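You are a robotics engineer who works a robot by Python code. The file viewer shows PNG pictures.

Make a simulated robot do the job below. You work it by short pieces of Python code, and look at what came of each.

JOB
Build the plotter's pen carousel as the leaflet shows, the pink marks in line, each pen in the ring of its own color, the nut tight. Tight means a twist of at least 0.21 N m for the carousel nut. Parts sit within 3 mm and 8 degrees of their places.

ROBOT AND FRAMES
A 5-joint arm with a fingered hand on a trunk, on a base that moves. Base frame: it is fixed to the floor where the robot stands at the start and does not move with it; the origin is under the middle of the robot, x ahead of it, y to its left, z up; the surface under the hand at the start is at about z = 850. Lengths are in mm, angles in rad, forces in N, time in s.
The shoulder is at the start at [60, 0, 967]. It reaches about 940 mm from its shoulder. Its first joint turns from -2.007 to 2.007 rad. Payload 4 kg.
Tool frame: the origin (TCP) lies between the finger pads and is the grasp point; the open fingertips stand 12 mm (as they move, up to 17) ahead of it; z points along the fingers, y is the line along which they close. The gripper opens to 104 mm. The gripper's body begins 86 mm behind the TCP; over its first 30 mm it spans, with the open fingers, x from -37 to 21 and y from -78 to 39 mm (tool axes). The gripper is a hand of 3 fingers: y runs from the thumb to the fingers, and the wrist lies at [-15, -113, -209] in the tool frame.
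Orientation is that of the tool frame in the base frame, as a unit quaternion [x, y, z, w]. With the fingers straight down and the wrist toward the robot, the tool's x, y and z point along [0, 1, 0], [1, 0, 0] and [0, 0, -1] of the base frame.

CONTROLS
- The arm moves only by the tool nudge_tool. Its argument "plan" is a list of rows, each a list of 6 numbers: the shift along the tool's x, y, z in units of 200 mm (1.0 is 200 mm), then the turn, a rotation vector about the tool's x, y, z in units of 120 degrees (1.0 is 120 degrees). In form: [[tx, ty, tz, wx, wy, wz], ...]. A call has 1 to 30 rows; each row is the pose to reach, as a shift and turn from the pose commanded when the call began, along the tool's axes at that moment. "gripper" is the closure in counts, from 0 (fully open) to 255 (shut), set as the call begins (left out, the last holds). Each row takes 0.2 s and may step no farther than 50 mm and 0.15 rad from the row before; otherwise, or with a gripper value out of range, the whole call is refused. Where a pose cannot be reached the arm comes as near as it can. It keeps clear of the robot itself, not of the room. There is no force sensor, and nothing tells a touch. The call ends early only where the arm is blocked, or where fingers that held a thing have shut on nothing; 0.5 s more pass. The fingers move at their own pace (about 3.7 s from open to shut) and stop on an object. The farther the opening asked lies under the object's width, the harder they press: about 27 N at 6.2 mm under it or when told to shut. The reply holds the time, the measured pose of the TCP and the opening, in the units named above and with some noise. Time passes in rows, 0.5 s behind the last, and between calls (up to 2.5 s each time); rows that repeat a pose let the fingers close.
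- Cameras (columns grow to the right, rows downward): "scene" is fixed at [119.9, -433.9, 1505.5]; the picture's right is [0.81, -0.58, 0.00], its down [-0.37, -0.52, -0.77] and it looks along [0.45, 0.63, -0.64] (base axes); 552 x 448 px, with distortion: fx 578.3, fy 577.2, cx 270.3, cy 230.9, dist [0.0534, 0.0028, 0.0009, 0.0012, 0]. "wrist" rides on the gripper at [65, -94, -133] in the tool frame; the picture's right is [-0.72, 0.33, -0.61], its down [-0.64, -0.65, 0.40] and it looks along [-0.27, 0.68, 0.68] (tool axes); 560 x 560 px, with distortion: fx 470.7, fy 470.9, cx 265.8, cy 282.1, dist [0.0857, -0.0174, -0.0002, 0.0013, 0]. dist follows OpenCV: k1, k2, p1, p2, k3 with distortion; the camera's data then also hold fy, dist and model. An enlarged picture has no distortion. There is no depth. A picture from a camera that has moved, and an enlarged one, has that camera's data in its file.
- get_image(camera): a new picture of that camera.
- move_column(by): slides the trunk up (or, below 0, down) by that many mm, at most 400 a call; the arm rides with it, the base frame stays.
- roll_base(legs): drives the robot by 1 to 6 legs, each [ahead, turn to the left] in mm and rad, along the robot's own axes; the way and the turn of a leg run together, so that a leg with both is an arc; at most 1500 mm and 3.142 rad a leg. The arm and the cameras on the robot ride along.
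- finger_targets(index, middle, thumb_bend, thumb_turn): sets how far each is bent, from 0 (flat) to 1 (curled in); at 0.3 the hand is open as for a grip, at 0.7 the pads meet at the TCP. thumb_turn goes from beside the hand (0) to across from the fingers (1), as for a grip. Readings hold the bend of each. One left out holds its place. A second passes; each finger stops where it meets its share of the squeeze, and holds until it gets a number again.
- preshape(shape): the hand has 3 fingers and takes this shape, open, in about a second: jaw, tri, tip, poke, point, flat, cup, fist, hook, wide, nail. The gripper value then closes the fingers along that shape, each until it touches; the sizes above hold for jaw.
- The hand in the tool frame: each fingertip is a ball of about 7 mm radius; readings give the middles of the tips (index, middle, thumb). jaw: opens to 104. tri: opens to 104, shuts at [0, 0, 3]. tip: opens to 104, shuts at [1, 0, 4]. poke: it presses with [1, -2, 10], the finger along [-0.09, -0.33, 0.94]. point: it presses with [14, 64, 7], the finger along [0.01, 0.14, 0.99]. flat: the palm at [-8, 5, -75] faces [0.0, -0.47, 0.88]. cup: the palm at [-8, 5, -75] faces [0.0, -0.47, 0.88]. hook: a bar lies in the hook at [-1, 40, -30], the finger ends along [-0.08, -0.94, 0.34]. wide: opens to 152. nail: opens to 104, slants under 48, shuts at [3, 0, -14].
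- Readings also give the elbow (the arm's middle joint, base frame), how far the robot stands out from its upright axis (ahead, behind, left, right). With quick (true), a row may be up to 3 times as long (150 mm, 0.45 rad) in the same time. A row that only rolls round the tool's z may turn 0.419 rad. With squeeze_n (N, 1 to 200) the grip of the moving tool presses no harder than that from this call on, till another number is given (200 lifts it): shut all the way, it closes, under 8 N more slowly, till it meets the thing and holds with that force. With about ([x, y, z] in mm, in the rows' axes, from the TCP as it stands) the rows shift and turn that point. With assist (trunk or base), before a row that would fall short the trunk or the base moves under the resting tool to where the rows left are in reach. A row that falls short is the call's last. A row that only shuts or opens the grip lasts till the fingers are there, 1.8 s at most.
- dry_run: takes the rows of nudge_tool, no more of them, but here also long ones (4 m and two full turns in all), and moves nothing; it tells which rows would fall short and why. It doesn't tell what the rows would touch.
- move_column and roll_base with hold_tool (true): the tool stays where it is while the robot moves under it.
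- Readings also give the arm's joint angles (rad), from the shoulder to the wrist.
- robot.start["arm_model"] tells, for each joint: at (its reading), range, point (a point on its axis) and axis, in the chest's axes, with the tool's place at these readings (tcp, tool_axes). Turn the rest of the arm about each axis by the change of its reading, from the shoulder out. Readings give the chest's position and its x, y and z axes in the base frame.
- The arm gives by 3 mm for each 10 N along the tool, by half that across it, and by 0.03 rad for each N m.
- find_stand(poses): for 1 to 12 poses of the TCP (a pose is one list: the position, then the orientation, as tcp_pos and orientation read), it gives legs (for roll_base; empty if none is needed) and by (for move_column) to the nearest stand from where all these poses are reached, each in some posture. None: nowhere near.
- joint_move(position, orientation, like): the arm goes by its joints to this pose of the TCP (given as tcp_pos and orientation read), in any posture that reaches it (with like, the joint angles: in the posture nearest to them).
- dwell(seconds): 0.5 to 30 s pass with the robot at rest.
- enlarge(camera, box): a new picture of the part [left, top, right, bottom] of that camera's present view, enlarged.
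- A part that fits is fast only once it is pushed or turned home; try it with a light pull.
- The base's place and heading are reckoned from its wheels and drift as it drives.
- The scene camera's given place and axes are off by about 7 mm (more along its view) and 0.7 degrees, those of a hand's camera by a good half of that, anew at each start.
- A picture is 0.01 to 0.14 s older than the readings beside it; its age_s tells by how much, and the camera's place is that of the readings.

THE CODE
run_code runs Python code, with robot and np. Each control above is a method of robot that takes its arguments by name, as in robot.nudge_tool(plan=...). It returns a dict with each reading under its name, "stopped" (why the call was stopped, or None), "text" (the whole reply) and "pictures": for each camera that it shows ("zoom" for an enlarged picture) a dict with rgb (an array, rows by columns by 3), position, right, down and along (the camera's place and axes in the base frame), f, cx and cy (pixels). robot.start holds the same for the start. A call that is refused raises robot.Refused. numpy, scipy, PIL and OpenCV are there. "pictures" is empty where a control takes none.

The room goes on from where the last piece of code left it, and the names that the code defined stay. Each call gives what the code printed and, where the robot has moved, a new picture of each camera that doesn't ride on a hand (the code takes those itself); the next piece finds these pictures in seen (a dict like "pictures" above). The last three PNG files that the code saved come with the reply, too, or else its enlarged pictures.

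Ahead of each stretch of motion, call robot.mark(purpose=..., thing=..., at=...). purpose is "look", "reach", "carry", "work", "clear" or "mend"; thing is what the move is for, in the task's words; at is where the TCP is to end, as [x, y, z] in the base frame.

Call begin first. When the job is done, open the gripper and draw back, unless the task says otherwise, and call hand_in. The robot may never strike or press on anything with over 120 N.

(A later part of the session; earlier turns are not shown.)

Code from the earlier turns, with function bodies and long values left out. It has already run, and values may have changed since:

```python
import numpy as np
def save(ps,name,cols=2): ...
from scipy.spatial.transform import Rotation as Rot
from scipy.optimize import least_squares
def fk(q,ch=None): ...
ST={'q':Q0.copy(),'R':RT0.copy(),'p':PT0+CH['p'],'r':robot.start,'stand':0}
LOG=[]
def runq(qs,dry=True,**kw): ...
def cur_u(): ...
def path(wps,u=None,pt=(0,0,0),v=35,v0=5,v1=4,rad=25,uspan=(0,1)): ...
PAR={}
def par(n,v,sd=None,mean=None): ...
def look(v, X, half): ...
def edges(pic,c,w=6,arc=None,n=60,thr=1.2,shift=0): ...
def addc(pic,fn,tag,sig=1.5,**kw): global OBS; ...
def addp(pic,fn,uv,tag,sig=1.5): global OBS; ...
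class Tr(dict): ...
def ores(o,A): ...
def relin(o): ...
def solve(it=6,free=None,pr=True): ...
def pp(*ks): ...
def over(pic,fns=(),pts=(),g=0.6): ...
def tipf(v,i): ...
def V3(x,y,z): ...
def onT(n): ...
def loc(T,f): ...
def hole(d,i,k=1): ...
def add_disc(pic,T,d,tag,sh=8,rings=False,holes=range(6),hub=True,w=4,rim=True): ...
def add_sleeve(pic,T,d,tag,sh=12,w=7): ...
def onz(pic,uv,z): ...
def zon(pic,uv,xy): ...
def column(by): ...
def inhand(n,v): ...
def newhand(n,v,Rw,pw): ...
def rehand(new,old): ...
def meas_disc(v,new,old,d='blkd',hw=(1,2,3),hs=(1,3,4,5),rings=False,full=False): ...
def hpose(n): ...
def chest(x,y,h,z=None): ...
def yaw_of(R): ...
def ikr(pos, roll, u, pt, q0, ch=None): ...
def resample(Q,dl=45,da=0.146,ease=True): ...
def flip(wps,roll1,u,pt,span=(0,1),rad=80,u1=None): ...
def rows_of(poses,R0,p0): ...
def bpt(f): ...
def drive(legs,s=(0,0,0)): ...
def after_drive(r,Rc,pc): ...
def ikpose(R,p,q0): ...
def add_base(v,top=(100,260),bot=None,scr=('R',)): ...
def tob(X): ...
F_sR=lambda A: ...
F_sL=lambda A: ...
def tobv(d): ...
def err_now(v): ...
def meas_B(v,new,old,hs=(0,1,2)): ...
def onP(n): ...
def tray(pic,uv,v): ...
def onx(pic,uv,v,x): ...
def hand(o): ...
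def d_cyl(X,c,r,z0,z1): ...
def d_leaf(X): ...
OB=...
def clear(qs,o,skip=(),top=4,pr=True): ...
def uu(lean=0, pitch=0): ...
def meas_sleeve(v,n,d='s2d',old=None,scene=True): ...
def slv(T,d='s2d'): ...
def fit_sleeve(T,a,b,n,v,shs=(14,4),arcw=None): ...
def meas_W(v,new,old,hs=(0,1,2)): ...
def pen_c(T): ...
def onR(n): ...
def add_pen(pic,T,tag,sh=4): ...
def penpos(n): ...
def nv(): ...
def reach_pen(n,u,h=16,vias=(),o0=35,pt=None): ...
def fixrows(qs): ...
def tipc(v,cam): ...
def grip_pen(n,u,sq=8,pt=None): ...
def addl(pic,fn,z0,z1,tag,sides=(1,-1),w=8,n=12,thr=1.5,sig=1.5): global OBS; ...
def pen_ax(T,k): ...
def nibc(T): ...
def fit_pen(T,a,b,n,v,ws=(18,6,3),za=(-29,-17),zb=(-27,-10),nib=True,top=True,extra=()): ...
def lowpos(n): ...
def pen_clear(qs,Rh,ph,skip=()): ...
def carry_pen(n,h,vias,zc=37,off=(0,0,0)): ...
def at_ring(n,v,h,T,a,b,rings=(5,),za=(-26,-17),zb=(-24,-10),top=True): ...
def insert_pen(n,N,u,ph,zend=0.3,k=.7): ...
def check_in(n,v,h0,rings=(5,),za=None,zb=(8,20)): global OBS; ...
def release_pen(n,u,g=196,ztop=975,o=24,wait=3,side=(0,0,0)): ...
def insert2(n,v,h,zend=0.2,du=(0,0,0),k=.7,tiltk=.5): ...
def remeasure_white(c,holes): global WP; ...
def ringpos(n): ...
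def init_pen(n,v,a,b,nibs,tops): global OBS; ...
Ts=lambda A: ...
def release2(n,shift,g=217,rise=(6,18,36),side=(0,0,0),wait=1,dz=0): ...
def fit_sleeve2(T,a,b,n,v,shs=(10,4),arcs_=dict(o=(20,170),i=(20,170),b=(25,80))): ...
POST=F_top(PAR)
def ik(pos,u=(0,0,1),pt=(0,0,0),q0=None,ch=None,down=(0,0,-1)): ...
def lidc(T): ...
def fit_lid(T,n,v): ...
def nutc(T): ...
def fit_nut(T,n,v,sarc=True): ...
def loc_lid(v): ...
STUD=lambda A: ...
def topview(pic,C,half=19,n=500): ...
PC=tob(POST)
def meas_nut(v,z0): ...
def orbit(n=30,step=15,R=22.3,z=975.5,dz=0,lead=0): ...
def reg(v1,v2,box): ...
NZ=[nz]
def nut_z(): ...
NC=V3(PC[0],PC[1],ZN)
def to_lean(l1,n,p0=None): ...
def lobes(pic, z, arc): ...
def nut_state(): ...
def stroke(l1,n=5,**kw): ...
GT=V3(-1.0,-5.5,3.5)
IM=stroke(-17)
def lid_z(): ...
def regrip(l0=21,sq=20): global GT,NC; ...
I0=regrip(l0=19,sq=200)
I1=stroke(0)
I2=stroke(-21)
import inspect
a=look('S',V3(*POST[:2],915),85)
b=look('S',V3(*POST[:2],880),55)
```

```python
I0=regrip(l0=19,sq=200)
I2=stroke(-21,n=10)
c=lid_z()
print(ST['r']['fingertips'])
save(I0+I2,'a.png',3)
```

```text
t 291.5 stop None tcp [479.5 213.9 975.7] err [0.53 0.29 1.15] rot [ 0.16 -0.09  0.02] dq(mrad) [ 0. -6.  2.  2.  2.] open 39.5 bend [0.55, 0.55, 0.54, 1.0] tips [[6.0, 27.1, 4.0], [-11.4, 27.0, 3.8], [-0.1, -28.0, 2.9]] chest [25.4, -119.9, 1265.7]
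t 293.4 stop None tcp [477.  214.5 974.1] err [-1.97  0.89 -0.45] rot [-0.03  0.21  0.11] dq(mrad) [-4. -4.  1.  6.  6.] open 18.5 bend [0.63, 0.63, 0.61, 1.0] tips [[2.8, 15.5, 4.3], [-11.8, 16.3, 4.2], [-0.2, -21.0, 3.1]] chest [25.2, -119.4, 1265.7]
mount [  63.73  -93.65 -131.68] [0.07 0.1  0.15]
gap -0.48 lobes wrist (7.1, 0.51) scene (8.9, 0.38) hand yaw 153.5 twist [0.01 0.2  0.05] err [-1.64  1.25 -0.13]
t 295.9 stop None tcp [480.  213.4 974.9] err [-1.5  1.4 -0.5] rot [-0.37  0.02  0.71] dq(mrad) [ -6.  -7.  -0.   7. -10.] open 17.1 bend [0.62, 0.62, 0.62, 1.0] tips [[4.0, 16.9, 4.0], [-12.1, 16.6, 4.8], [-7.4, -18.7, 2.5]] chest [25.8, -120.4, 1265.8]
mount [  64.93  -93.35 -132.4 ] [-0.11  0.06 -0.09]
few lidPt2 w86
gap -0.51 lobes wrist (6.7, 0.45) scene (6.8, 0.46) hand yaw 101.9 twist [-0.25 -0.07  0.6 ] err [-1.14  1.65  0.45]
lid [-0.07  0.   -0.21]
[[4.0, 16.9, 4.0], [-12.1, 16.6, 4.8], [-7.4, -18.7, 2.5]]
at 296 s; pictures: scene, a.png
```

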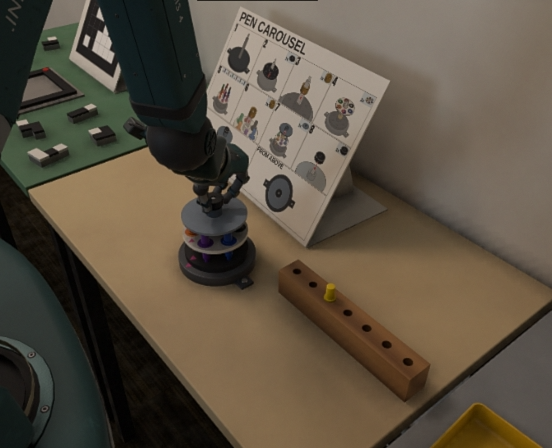

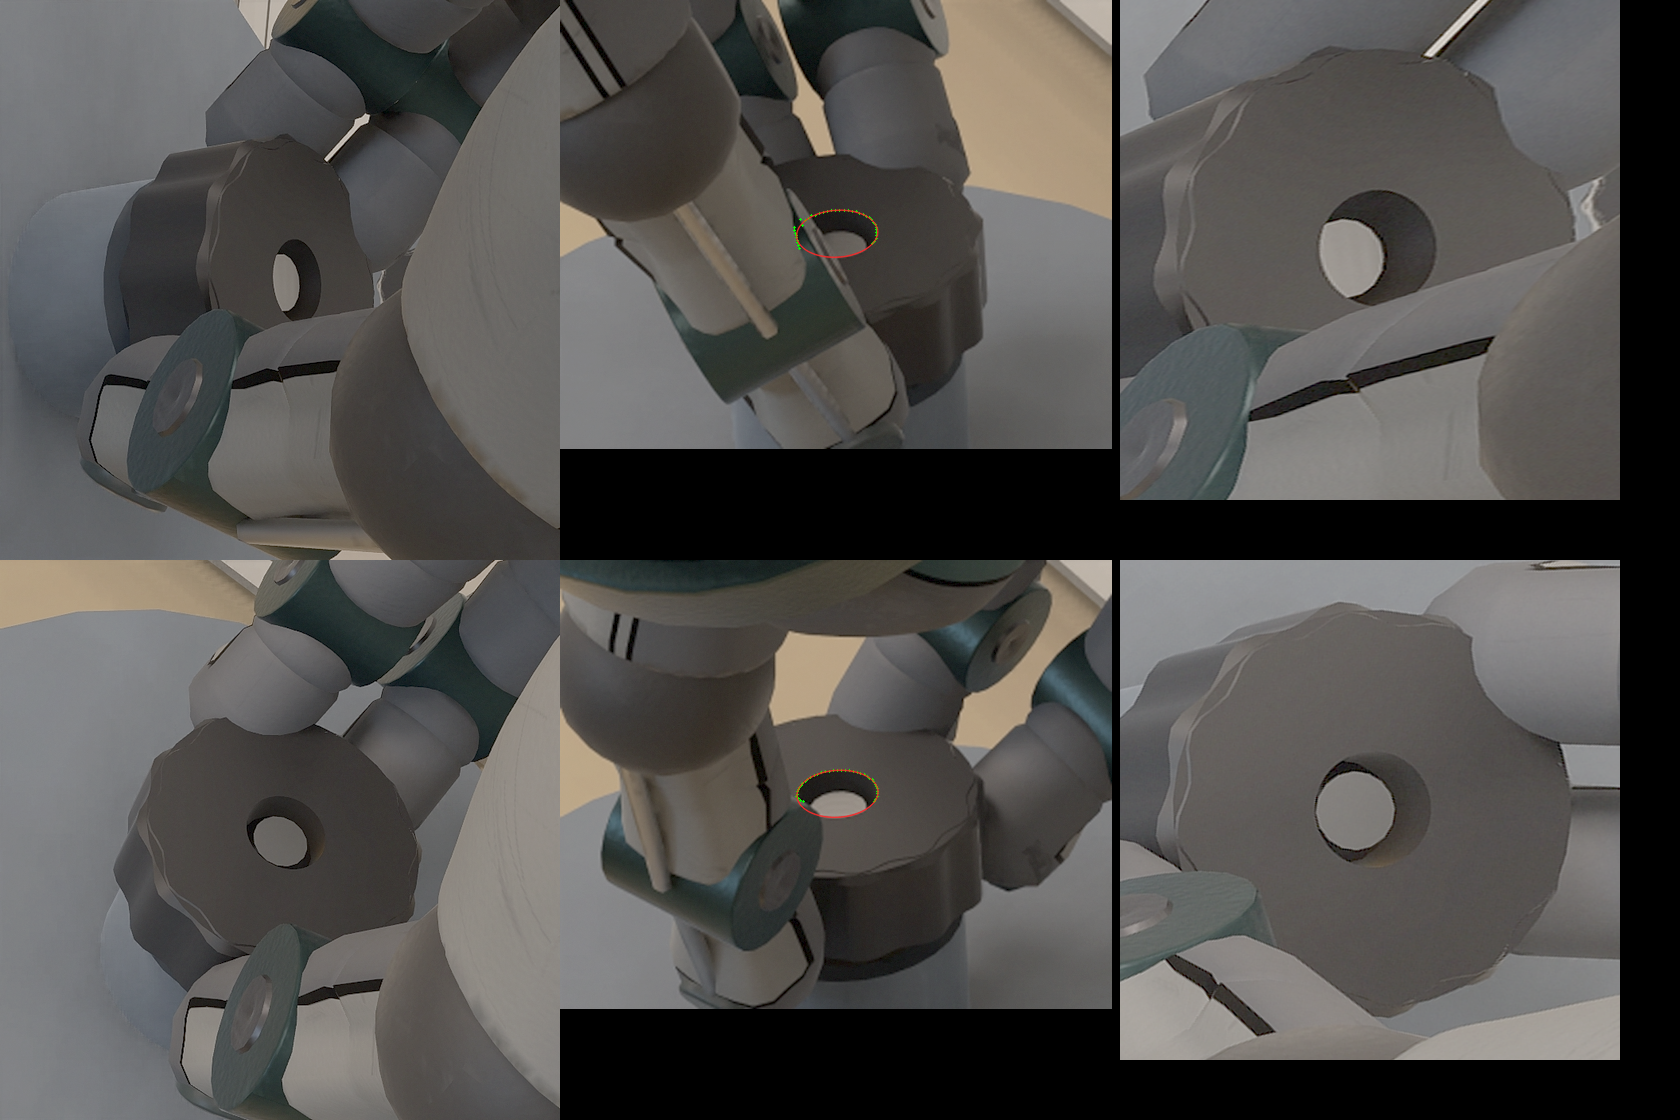

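```python
p0=ST['p'].copy()
qs=fixrows([ST['q']]*4+path([p0+V3(-4,-3,55),tob(V3(410,110,1075))],u=uu(),v=30,rad=35,uspan=(.15,1)))
print(len(qs))
for q in qs: print(fk(q)[1].round(1),np.round(q,2))
print(clear(qs[:6],50,skip=['nut']));print(clear(qs[6:],104))
print(robot.dry_run(plan=rows_of([fk(q) for q in qs],ST['R'],ST['p']))['text'])
```

```text
12
[481.5 212.  975.4] [-0.69  0.72  2.18 -0.5   0.56]
[481.5 212.  975.4] [-0.69  0.72  2.18 -0.5   0.56]
[481.5 212.  975.4] [-0.69  0.72  2.18 -0.5   0.56]
[481.5 212.  975.4] [-0.69  0.72  2.18 -0.5   0.56]
[480.8 211.5 985.3] [-0.69  0.69  2.19 -0.48  0.56]
[ 479.3  210.3 1005.1] [-0.69  0.62  2.21 -0.43  0.55]
[ 472.   200.8 1030.5] [-0.69  0.53  2.24 -0.33  0.45]
[ 457.2  179.1 1044.3] [-0.68  0.44  2.3  -0.29  0.34]
[ 441.5  156.  1055. ] [-0.66  0.37  2.37 -0.26  0.22]
[ 426.7  134.3 1065. ] [-0.65  0.29  2.44 -0.24  0.11]
[ 416.8  119.7 1071.8] [-0.64  0.23  2.48 -0.22  0.04]
[ 412.1  112.8 1075. ] [-0.64  0.21  2.5  -0.22 -0.  ]
[('lid', (12.1, 'mtip', 0)), ('post', (19.2, 'ttip', 0)), ('in_black', (24.0, 'mtip', 3)), ('in_red', (27.2, 'mtip', 0))]
[('lid', (12.1, 'mtip', 0)), ('post', (19.2, 'ttip', 0)), ('in_black', (24.0, 'mtip', 3)), ('in_red', (27.2, 'mtip', 0))]
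[('post', (60.7, 'mtip', 0)), ('lid', (65.4, 'mtip', 0)), ('in_black', (81.1, 'mtip', 0)), ('in_red', (83.4, 'mtip', 0))]
[('post', (60.7, 'mtip', 0)), ('lid', (65.4, 'mtip', 0)), ('in_black', (81.1, 'mtip', 0)), ('in_red', (83.4, 'mtip', 0))]
every row is in reach
fingertips at the last pose, as now bent (base frame): [[424.0, 125.0, 1071.0], [433.0, 112.0, 1071.0], [400.0, 94.0, 1073.0]]
at 296 s; pictures: scene
```

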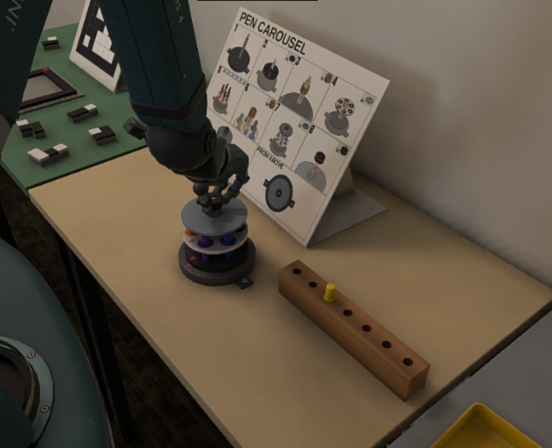

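```python
qs=fixrows([ST['q']]*4+path([p0+V3(-4,-3,55),tob(V3(360,205,1075))],u=uu(),v=30,rad=35,uspan=(.15,1)))
print(list(OB))
L=clear(qs,104,skip=['nut'],top=30,pr=False);print(L[:12])
assert L[0][1][0]>5
robot.mark(purpose='clear',thing='carousel nut',at=[float(t) for t in fk(qs[-1])[1].round()])
r=runq(qs,gripper=0)
g_,b=nut_z();zb=PAR['zt'][0]+NZ[0];print('gap',g_,'lobes',lobes(b,zb+5,(5,80)));c=lid_z()
a=look('S',V3(*POST[:2],915),95)
w=robot.get_image(camera='wrist')['pictures']['wrist']
save([a['rgb'],b['rgb'],w['rgb']],'a.png',3)
```

```text
['wall', 'leaf', 'table', 'post', 'base', 'pen_yellow', 'white', 'rack', 'in_green', 'in_purple', 'in_red', 'in_blue', 'in_black', 'in_orange', 'lid']
[('lid', (14.8, 'mtip', 0)), ('in_purple', (33.3, 'ttip', 3)), ('in_black', (34.8, 'mtip', 3)), ('in_red', (35.6, 'mtip', 0)), ('in_orange', (38.3, 'ttip', 0)), ('post', (42.2, 'tIP', 3)), ('white', (47.9, 'mtip', 3)), ('in_blue', (59.6, 'ttip', 0)), ('in_green', (60.4, 'itip', 3)), ('base', (83.8, 'mtip', 3)), ('rack', (88.5, 'tIP', 0)), ('table', (111.8, 'mtip', 3))]
t 300.3 stop None tcp [ 363.7  206.2 1077.3] err [ 1.91 -1.45  2.3 ] rot [-0.08 -0.21  0.21] dq(mrad) [ 1. -5. -1.  4. -5.] open 101.1 bend [0.32, 0.3, 0.3, 0.97] tips [[6.0, 57.6, 3.3], [-11.0, 58.8, 3.8], [0.0, -58.7, 1.8]] chest [25.5, -119.7, 1265.7]
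gap -0.3325160964698881 lobes (6.6, 0.45)
lid [-0.07  0.   -0.1 ]
at 300 s; pictures: scene, a.png
```

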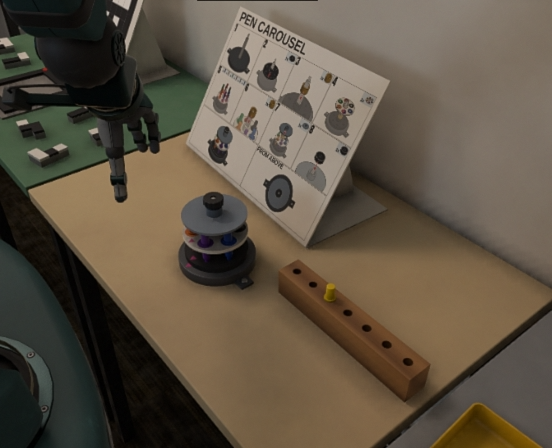

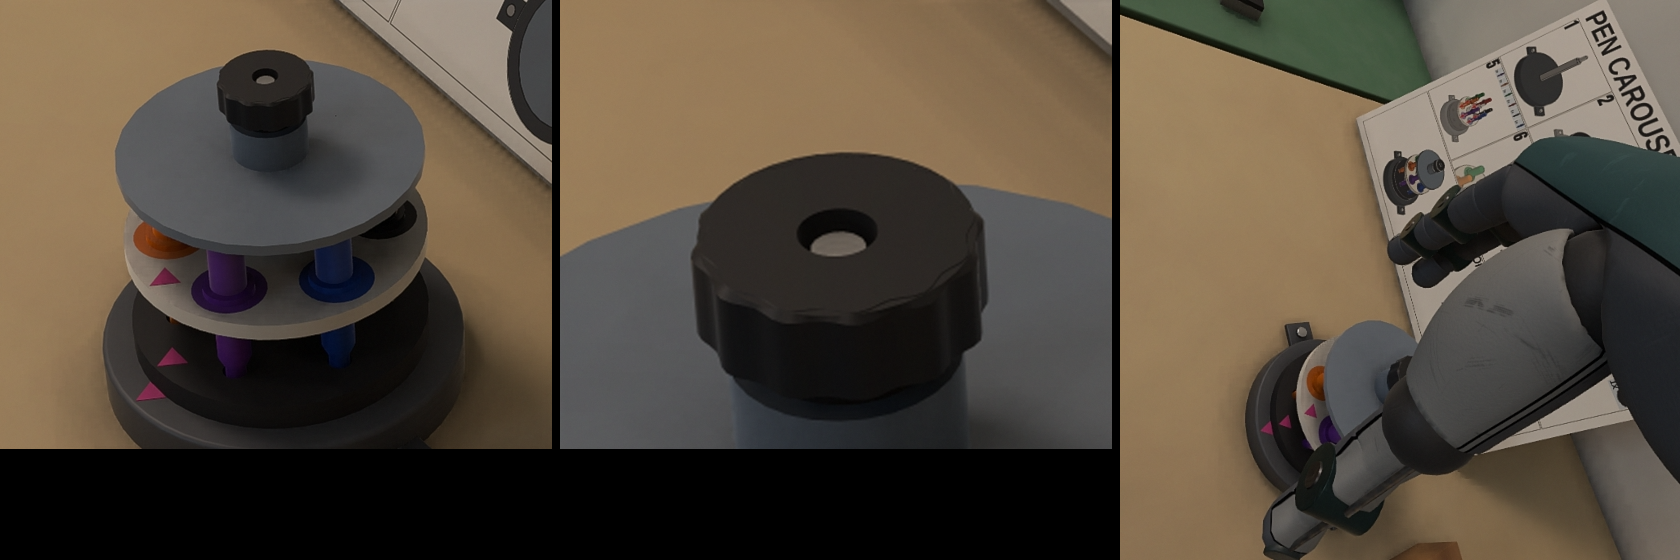

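```python
import cv2
A=np.array(I2[1]);B=np.array(over(b))
print(A.shape,B.shape)
def up(im,box,s=3): return cv2.resize(np.ascontiguousarray(im[box[1]:box[3],box[0]:box[2]]),None,fx=s,fy=s,interpolation=cv2.INTER_CUBIC)
box=(200,130,460,448)
save([up(A,box),up(B,box)],'a.png',2)
for i in range(3):
    g_,b=nut_z();zb=PAR['zt'][0]+NZ[0];print('gap',round(g_,2),'lobes',lobes(b,zb+5,(5,80)),lobes(b,zb+5,(-80,80)));c=lid_z()
v,pic=nv()
m=look(v,V3(POST[0]-40,POST[1],890),50)
ls=look('S',V3(POST[0]-50,POST[1],890),35)
save([m['rgb'],ls['rgb']],'b.png',2)
```

```text
(449, 552, 3) (449, 552, 3)
gap -0.33 lobes (6.7, 0.44) (6.8, 0.47)
lid [-0.06  0.   -0.11]
gap -0.33 lobes (6.6, 0.45) (6.9, 0.47)
lid [-0.06  0.   -0.11]
gap -0.33 lobes (6.7, 0.45) (7.0, 0.48)
lid [-0.06  0.   -0.11]
mount [  64.24  -94.53 -129.98] [-0.01  0.06  0.2 ]
at 300 s; pictures: a.png, b.png
```

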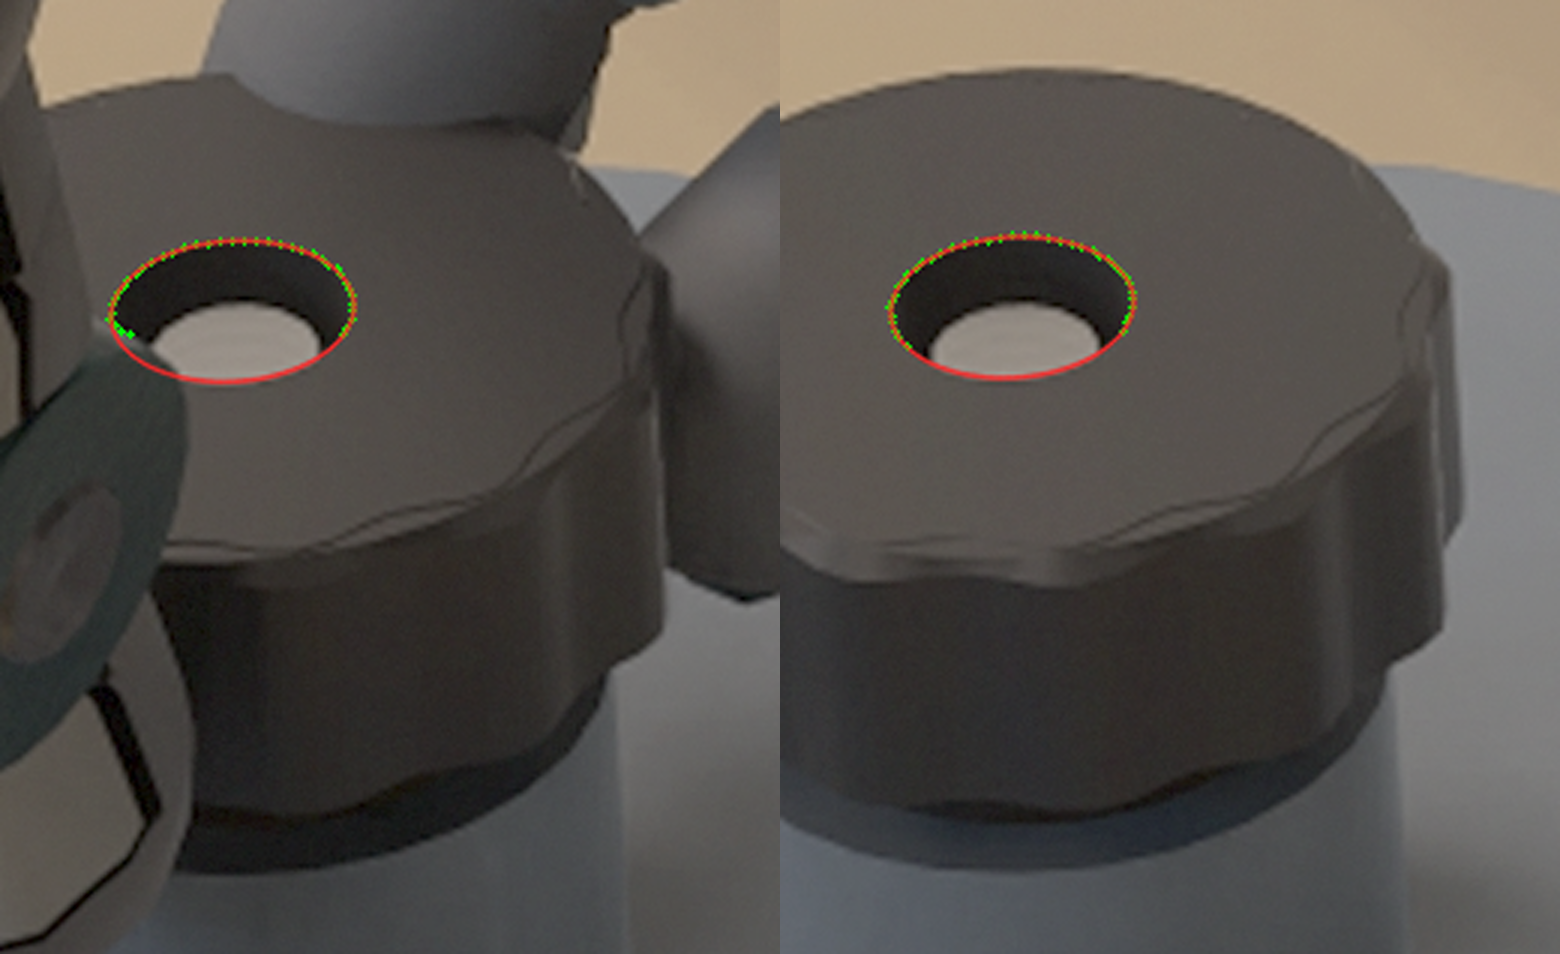

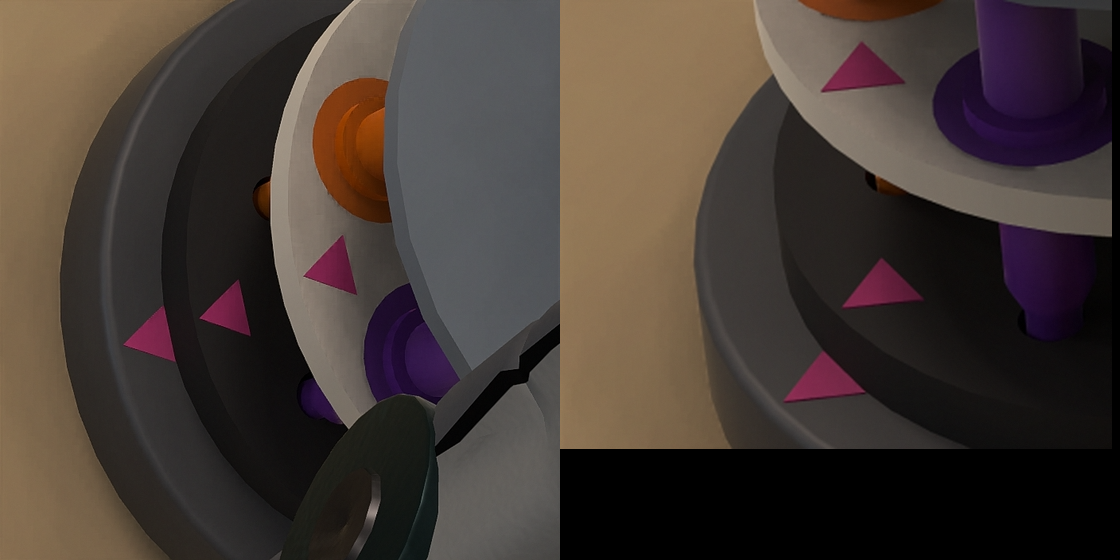

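```python
for st,ch in LOG[-18:]:
    r=st['r'];ja=np.array(r['joint angles'])[[0,1,3,5,6]]
    dR=np.degrees(Rot.from_matrix(Rot.from_quat(r['orientation']).as_matrix()@st['R'].T).as_rotvec())
    print(r['clock'],'roll',round(st['q'][4],2),'dq',np.round((ja-st['q'])*1e3),'rot',dR.round(2),'err',(np.array(r['tcp_pos'])-st['p']).round(1),r['opening'],r['fingertips'])
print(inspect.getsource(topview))
def enh(im,lo,hi):
    g=np.array(im).astype(float).mean(2);g=cv2.GaussianBlur(g,(0,0),1.5)-cv2.GaussianBlur(g,(0,0),12)
    return np.repeat(np.clip(128+g*40,0,255).astype(np.uint8)[:,:,None],3,2)
save([np.array(I0[2]),np.array(I2[2]),enh(I0[2],0,0),enh(I2[2],0,0)],'a.png',2)
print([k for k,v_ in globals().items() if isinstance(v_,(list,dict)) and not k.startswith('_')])
```

```text
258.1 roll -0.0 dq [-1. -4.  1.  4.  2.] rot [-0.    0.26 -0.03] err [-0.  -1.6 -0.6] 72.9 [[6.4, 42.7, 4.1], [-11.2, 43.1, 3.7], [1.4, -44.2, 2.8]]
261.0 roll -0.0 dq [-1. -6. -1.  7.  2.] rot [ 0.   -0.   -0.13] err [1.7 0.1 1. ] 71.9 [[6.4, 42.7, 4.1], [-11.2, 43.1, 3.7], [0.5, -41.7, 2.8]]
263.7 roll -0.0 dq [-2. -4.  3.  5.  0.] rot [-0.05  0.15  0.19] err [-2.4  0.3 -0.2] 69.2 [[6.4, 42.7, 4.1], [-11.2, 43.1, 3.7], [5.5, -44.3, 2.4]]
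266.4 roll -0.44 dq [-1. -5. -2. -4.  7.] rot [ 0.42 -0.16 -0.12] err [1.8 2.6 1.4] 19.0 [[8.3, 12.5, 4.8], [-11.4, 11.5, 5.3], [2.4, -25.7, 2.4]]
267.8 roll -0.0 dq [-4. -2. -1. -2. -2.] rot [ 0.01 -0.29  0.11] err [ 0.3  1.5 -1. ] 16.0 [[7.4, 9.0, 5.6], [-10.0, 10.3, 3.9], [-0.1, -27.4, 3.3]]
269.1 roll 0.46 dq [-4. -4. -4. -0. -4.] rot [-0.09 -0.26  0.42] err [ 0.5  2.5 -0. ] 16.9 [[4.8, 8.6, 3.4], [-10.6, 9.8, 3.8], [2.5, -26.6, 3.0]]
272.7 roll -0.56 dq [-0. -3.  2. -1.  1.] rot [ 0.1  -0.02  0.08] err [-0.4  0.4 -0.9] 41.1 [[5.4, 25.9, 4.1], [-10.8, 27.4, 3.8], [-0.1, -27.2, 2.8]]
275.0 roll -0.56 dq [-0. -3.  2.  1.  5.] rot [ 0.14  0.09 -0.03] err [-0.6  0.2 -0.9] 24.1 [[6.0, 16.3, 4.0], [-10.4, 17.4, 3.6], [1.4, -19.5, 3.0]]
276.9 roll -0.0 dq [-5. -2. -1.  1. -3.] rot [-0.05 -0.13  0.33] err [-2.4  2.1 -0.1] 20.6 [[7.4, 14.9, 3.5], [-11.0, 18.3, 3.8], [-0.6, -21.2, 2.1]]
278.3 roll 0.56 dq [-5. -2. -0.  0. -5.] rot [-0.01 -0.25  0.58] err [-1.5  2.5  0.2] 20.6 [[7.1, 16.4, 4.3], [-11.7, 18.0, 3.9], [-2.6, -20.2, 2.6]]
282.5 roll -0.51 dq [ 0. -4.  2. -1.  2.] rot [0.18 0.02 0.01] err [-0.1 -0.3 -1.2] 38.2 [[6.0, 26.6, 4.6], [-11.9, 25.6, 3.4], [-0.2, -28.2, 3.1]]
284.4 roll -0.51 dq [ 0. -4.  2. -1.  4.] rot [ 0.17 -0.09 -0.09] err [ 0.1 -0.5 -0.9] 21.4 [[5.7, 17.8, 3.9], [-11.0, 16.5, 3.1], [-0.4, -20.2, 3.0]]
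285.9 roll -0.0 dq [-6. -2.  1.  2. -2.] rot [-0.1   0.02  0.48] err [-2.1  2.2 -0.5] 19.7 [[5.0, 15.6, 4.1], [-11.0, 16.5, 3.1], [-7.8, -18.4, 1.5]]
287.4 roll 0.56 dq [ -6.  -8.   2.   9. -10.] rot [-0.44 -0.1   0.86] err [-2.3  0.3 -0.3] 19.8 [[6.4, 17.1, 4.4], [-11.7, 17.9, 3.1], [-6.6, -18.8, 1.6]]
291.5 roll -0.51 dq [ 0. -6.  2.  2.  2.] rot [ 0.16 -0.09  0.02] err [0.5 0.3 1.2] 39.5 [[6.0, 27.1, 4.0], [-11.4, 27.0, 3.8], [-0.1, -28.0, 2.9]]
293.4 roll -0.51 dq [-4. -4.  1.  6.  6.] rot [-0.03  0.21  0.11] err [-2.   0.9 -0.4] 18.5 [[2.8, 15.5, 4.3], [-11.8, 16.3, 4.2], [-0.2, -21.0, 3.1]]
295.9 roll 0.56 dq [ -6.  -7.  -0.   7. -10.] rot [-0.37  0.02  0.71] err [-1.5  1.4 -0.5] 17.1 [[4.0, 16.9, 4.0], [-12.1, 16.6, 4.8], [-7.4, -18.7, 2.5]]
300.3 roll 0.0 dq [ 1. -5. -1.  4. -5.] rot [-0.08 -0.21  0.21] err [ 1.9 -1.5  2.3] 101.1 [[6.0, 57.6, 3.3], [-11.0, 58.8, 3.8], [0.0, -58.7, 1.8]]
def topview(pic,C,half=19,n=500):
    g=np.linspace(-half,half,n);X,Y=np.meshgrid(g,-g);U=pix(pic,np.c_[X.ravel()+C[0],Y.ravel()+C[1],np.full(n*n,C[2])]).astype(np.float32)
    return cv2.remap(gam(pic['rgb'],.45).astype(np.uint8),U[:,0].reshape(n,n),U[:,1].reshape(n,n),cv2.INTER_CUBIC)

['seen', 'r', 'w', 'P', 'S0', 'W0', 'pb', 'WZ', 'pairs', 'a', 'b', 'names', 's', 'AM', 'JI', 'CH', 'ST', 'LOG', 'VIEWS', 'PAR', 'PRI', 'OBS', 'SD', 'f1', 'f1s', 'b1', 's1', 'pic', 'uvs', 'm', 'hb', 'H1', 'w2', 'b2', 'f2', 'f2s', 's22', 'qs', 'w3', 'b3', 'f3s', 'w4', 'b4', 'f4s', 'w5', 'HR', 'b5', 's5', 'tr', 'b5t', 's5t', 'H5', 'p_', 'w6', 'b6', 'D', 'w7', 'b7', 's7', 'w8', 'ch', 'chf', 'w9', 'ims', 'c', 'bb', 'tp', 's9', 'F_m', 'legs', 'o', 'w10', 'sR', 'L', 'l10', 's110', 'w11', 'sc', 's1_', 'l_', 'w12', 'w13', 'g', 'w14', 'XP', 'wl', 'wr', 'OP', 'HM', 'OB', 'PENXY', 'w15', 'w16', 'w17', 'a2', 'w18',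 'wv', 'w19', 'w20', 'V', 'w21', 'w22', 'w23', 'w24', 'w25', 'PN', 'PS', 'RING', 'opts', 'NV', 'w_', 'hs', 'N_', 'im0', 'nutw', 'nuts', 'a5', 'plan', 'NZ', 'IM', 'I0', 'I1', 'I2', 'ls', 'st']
at 300 s; pictures: a.png
```

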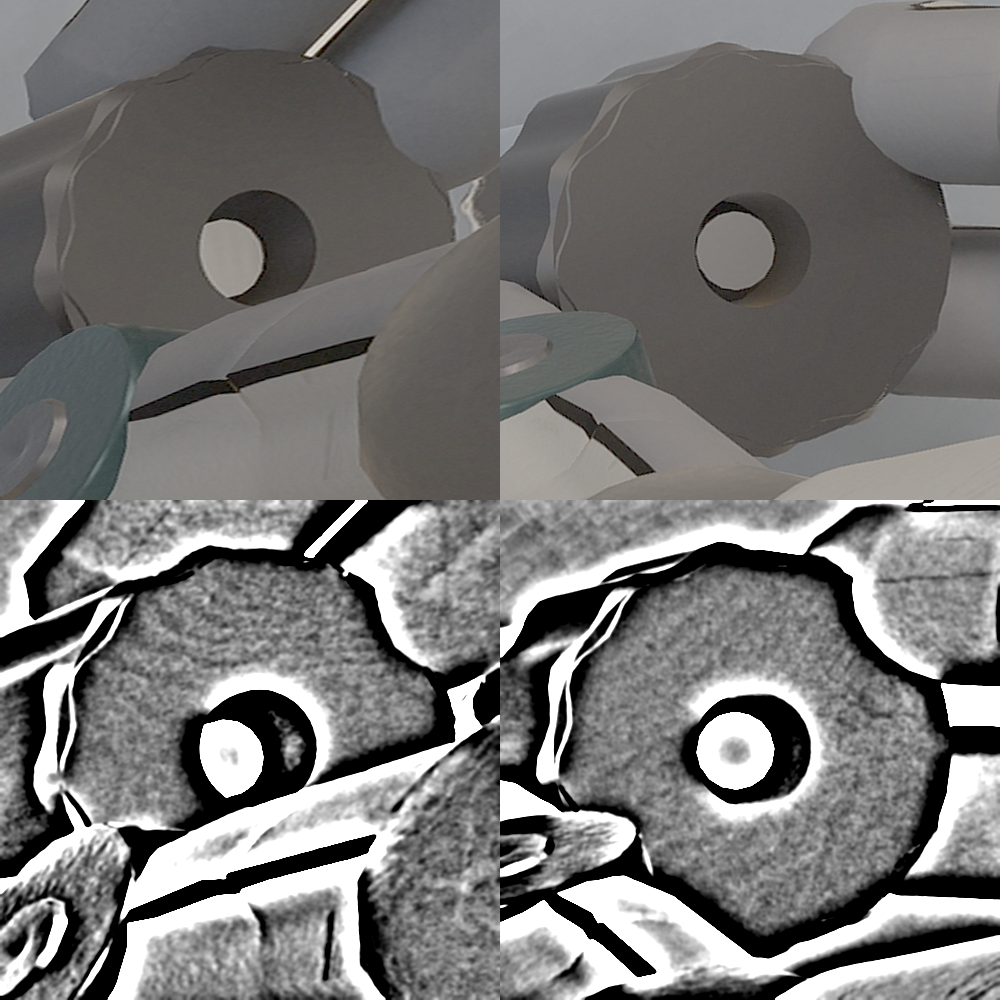

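```python
from scipy.ndimage import map_coordinates,gaussian_filter
def holeedge(im,c0,r0=57):
    g=gaussian_filter(np.array(im).astype(float).mean(2),.8);c=np.array(c0,float)
    an=np.radians(np.arange(-180,180,1.))
    for it in range(3):
        rr=np.arange(r0-7+2*it,r0+7-2*it,.1)
        P_=map_coordinates(g,[c[1]-np.sin(an)[:,None]*rr,c[0]+np.cos(an)[:,None]*rr],order=3)
        D_=np.gradient(P_,axis=1)*10;j=D_.argmax(1);st_=D_.max(1)
        W=np.clip(D_-.5*st_[:,None],0,None);re=(W*rr).sum(1)/np.maximum(W.sum(1),1e-9)
        ok=(st_>2.5)&(j>5)&(j<len(rr)-6)&(P_.max(1)<135)
        A_=np.c_[np.cos(an),np.sin(an),np.ones(360),np.cos(2*an),np.sin(2*an)]
        s_=least_squares(lambda x:np.r_[(A_@x-re)[ok],x[3:]*.3],[0,0,r0,0,0],loss='cauchy',f_scale=.5).x
        c+=[s_[0],-s_[1]];r0=s_[2]
    res=re-A_@s_;ok&=abs(res)<1.2
    return an,res,ok
from PIL import Image,ImageDraw
cv=Image.new('RGB',(1100,600),'white');dr=ImageDraw.Draw(cv)
for i,(nm,im,c0) in enumerate([('mid3',I1[2],(254,248)),('start4',I0[2],(257,246)),('end4',I2[2],(253,249))]):
    an,res,ok=holeedge(im,c0)
    out=[]
    for k in (12,14,16,18,20,24,28,32,36,40,48):
        z=2*np.mean(res[ok]*np.exp(1j*k*an[ok]));out.append((k,round(abs(z),2),round(np.degrees(np.angle(z))/k%(360/k),1)))
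    print(nm,ok.sum(),[tuple(float(x) for x in o_) for o_ in out])
    for a_,r_ in zip(an[ok],res[ok]):
        x=550+np.degrees(a_)*3;y=100+200*i-r_*70;dr.ellipse([x-2,y-2,x+2,y+2],fill='black')
save([np.array(cv)],'a.png',1)
print(len(IM),[np.array(i_).shape for i_ in IM])
save([np.array(i_) for i_ in IM]+[np.array(I1[1]),np.array(I0[1]),np.array(I2[1])],'b.png',3)
```

```text
mid3 256 [(12.0, 0.08, 4.1), (14.0, 0.12, 17.9), (16.0, 0.09, 6.2), (18.0, 0.14, 17.3), (20.0, 0.08, 8.5), (24.0, 0.09, 10.9), (28.0, 0.05, 2.5), (32.0, 0.06, 2.1), (36.0, 0.05, 5.5), (40.0, 0.01, 4.0), (48.0, 0.05, 2.8)]
start4 234 [(12.0, 0.02, 20.1), (14.0, 0.02, 23.4), (16.0, 0.03, 7.5), (18.0, 0.05, 19.0), (20.0, 0.07, 9.3), (24.0, 0.04, 2.3), (28.0, 0.03, 5.4), (32.0, 0.02, 4.9), (36.0, 0.03, 10.0), (40.0, 0.05, 8.6), (48.0, 0.02, 0.2)]
end4 320 [(12.0, 0.08, 18.4), (14.0, 0.01, 11.0), (16.0, 0.05, 18.5), (18.0, 0.07, 2.9), (20.0, 0.06, 8.3), (24.0, 0.07, 10.3), (28.0, 0.05, 11.7), (32.0, 0.04, 4.8), (36.0, 0.04, 6.7), (40.0, 0.08, 3.1), (48.0, 0.0, 5.3)]
3 [(560, 560, 3), (449, 552, 3), (500, 500, 3)]
at 300 s; pictures: a.png, b.png
```

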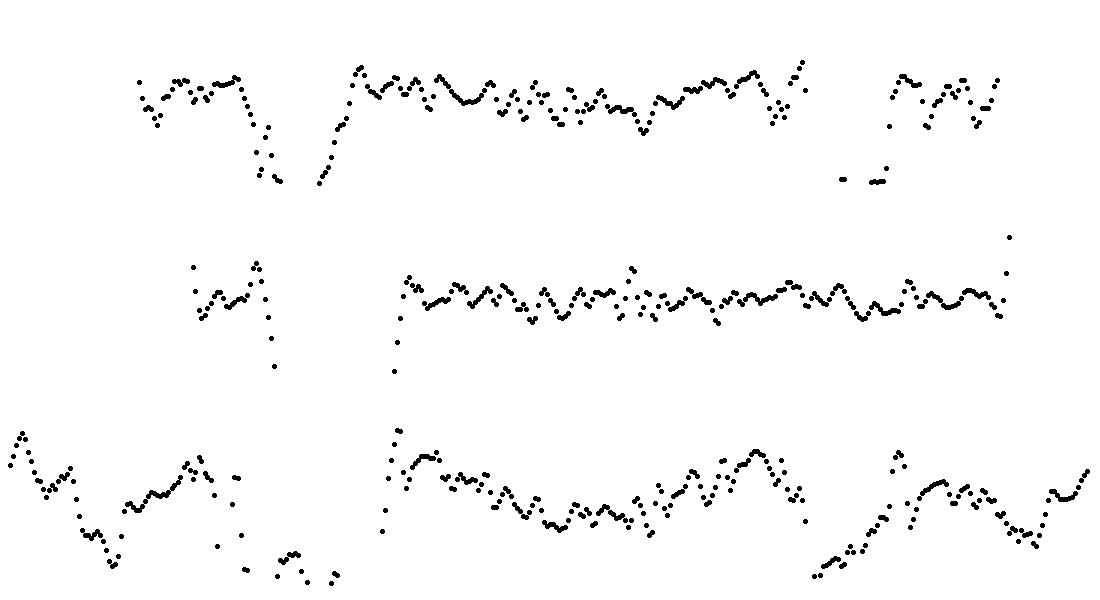

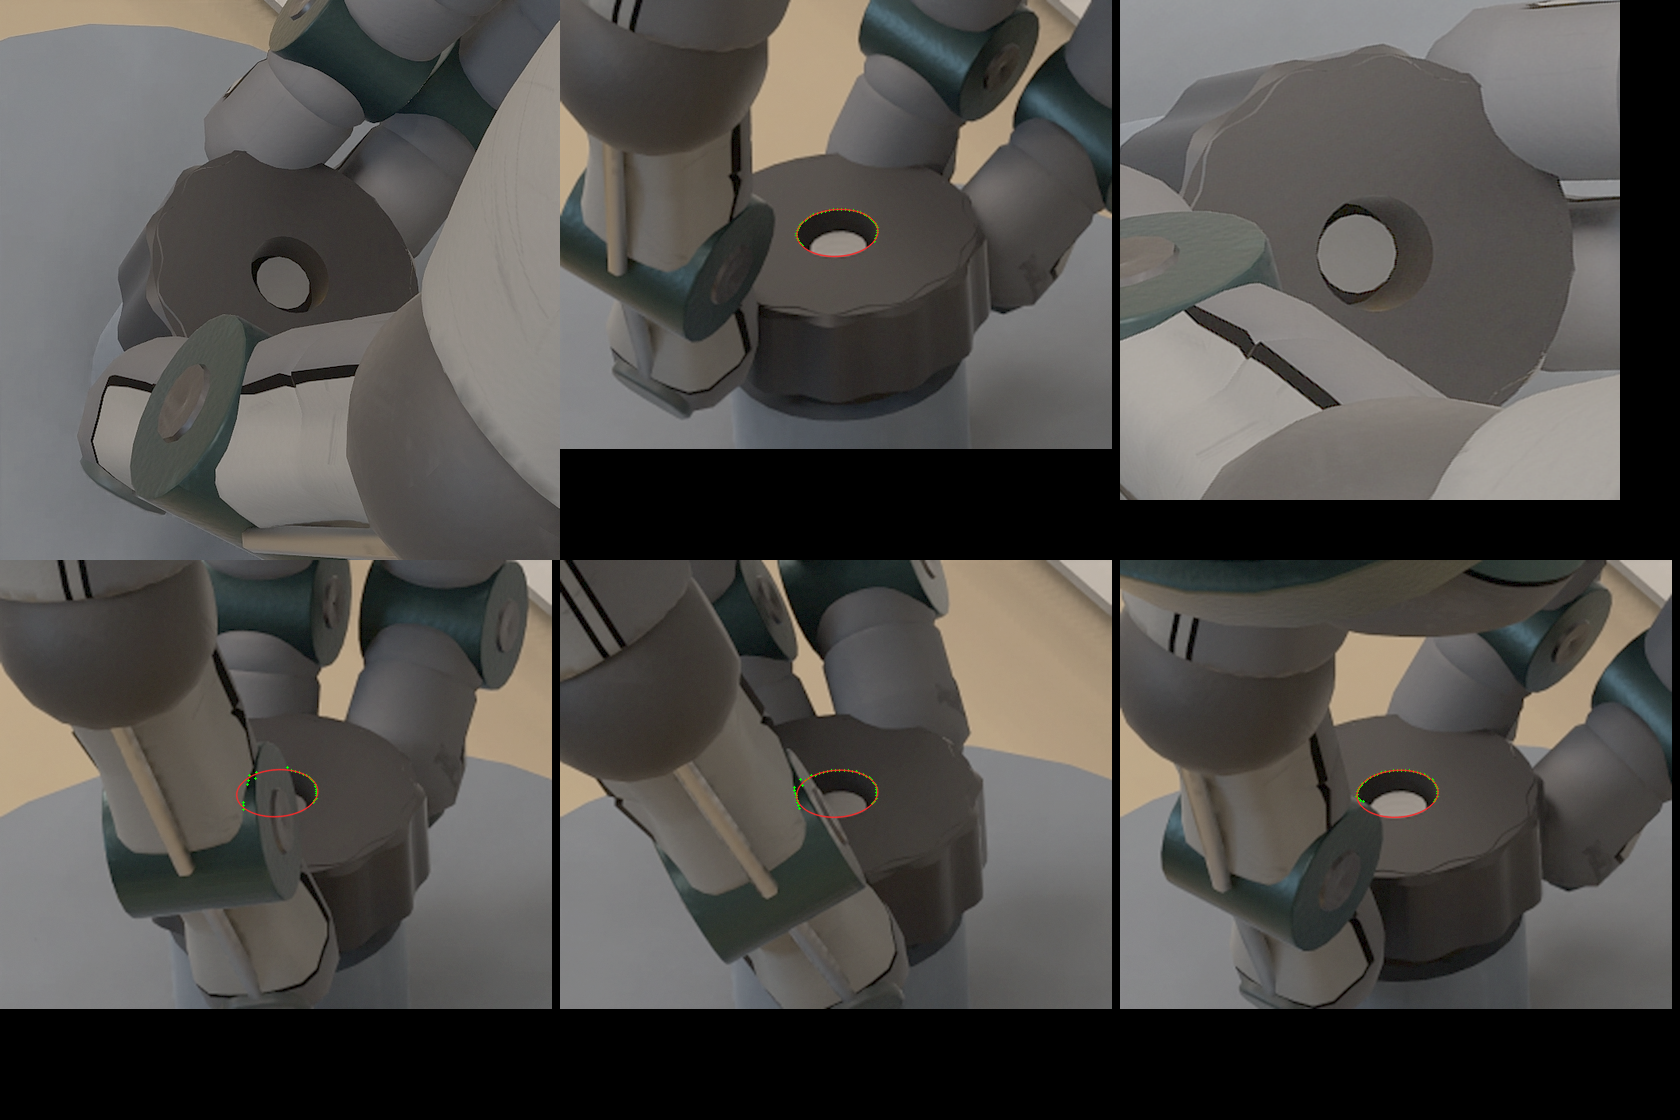

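```python
z1=robot.enlarge(camera='scene',box=[175,0,400,250])['pictures']['zoom']['rgb']
z2=robot.enlarge(camera='scene',box=[185,110,265,180])['pictures']['zoom']['rgb']
z3=robot.enlarge(camera='scene',box=[150,180,290,300])['pictures']['zoom']['rgb']
z4=robot.enlarge(camera='scene',box=[255,100,350,205])['pictures']['zoom']['rgb']
save([z1,z2,z4,z3],'a.png',2)
```

```text
at 300 s; pictures: a.png
```

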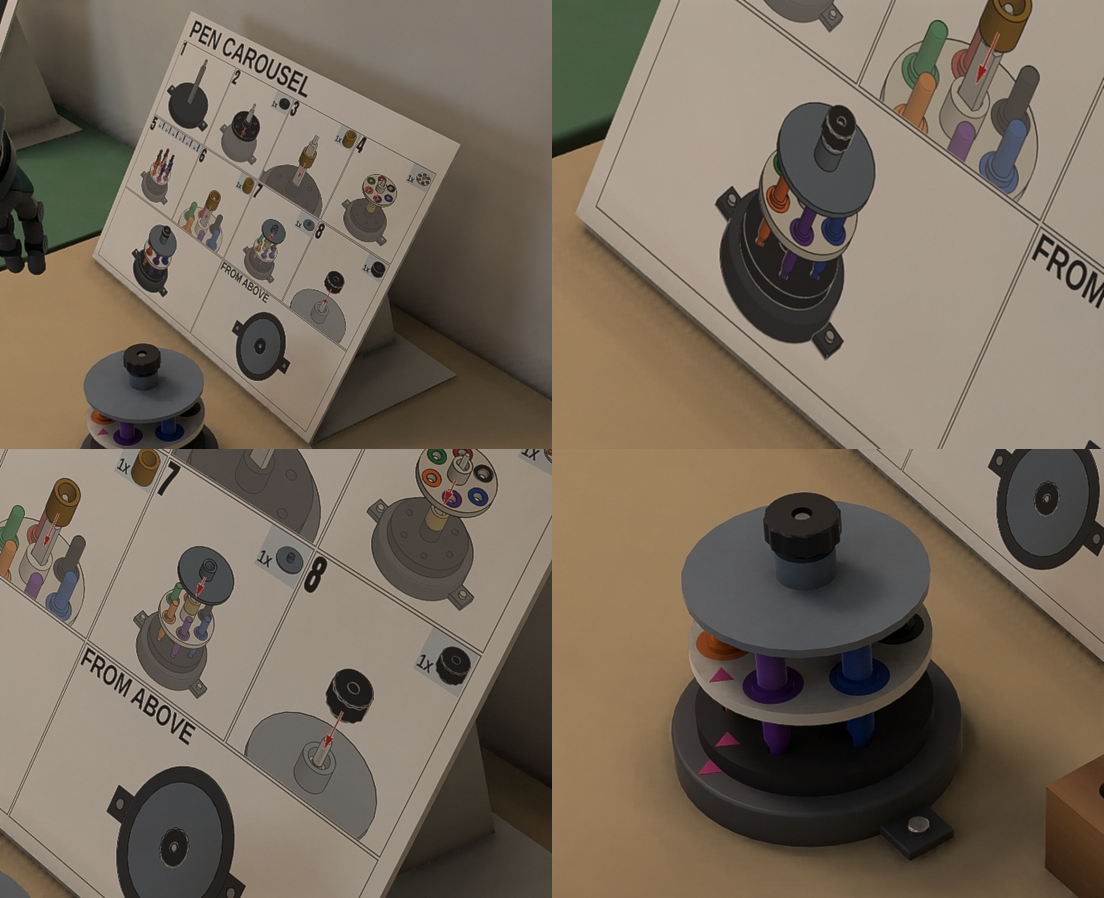

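Request:
hand_in()

```text
Handed in.
```

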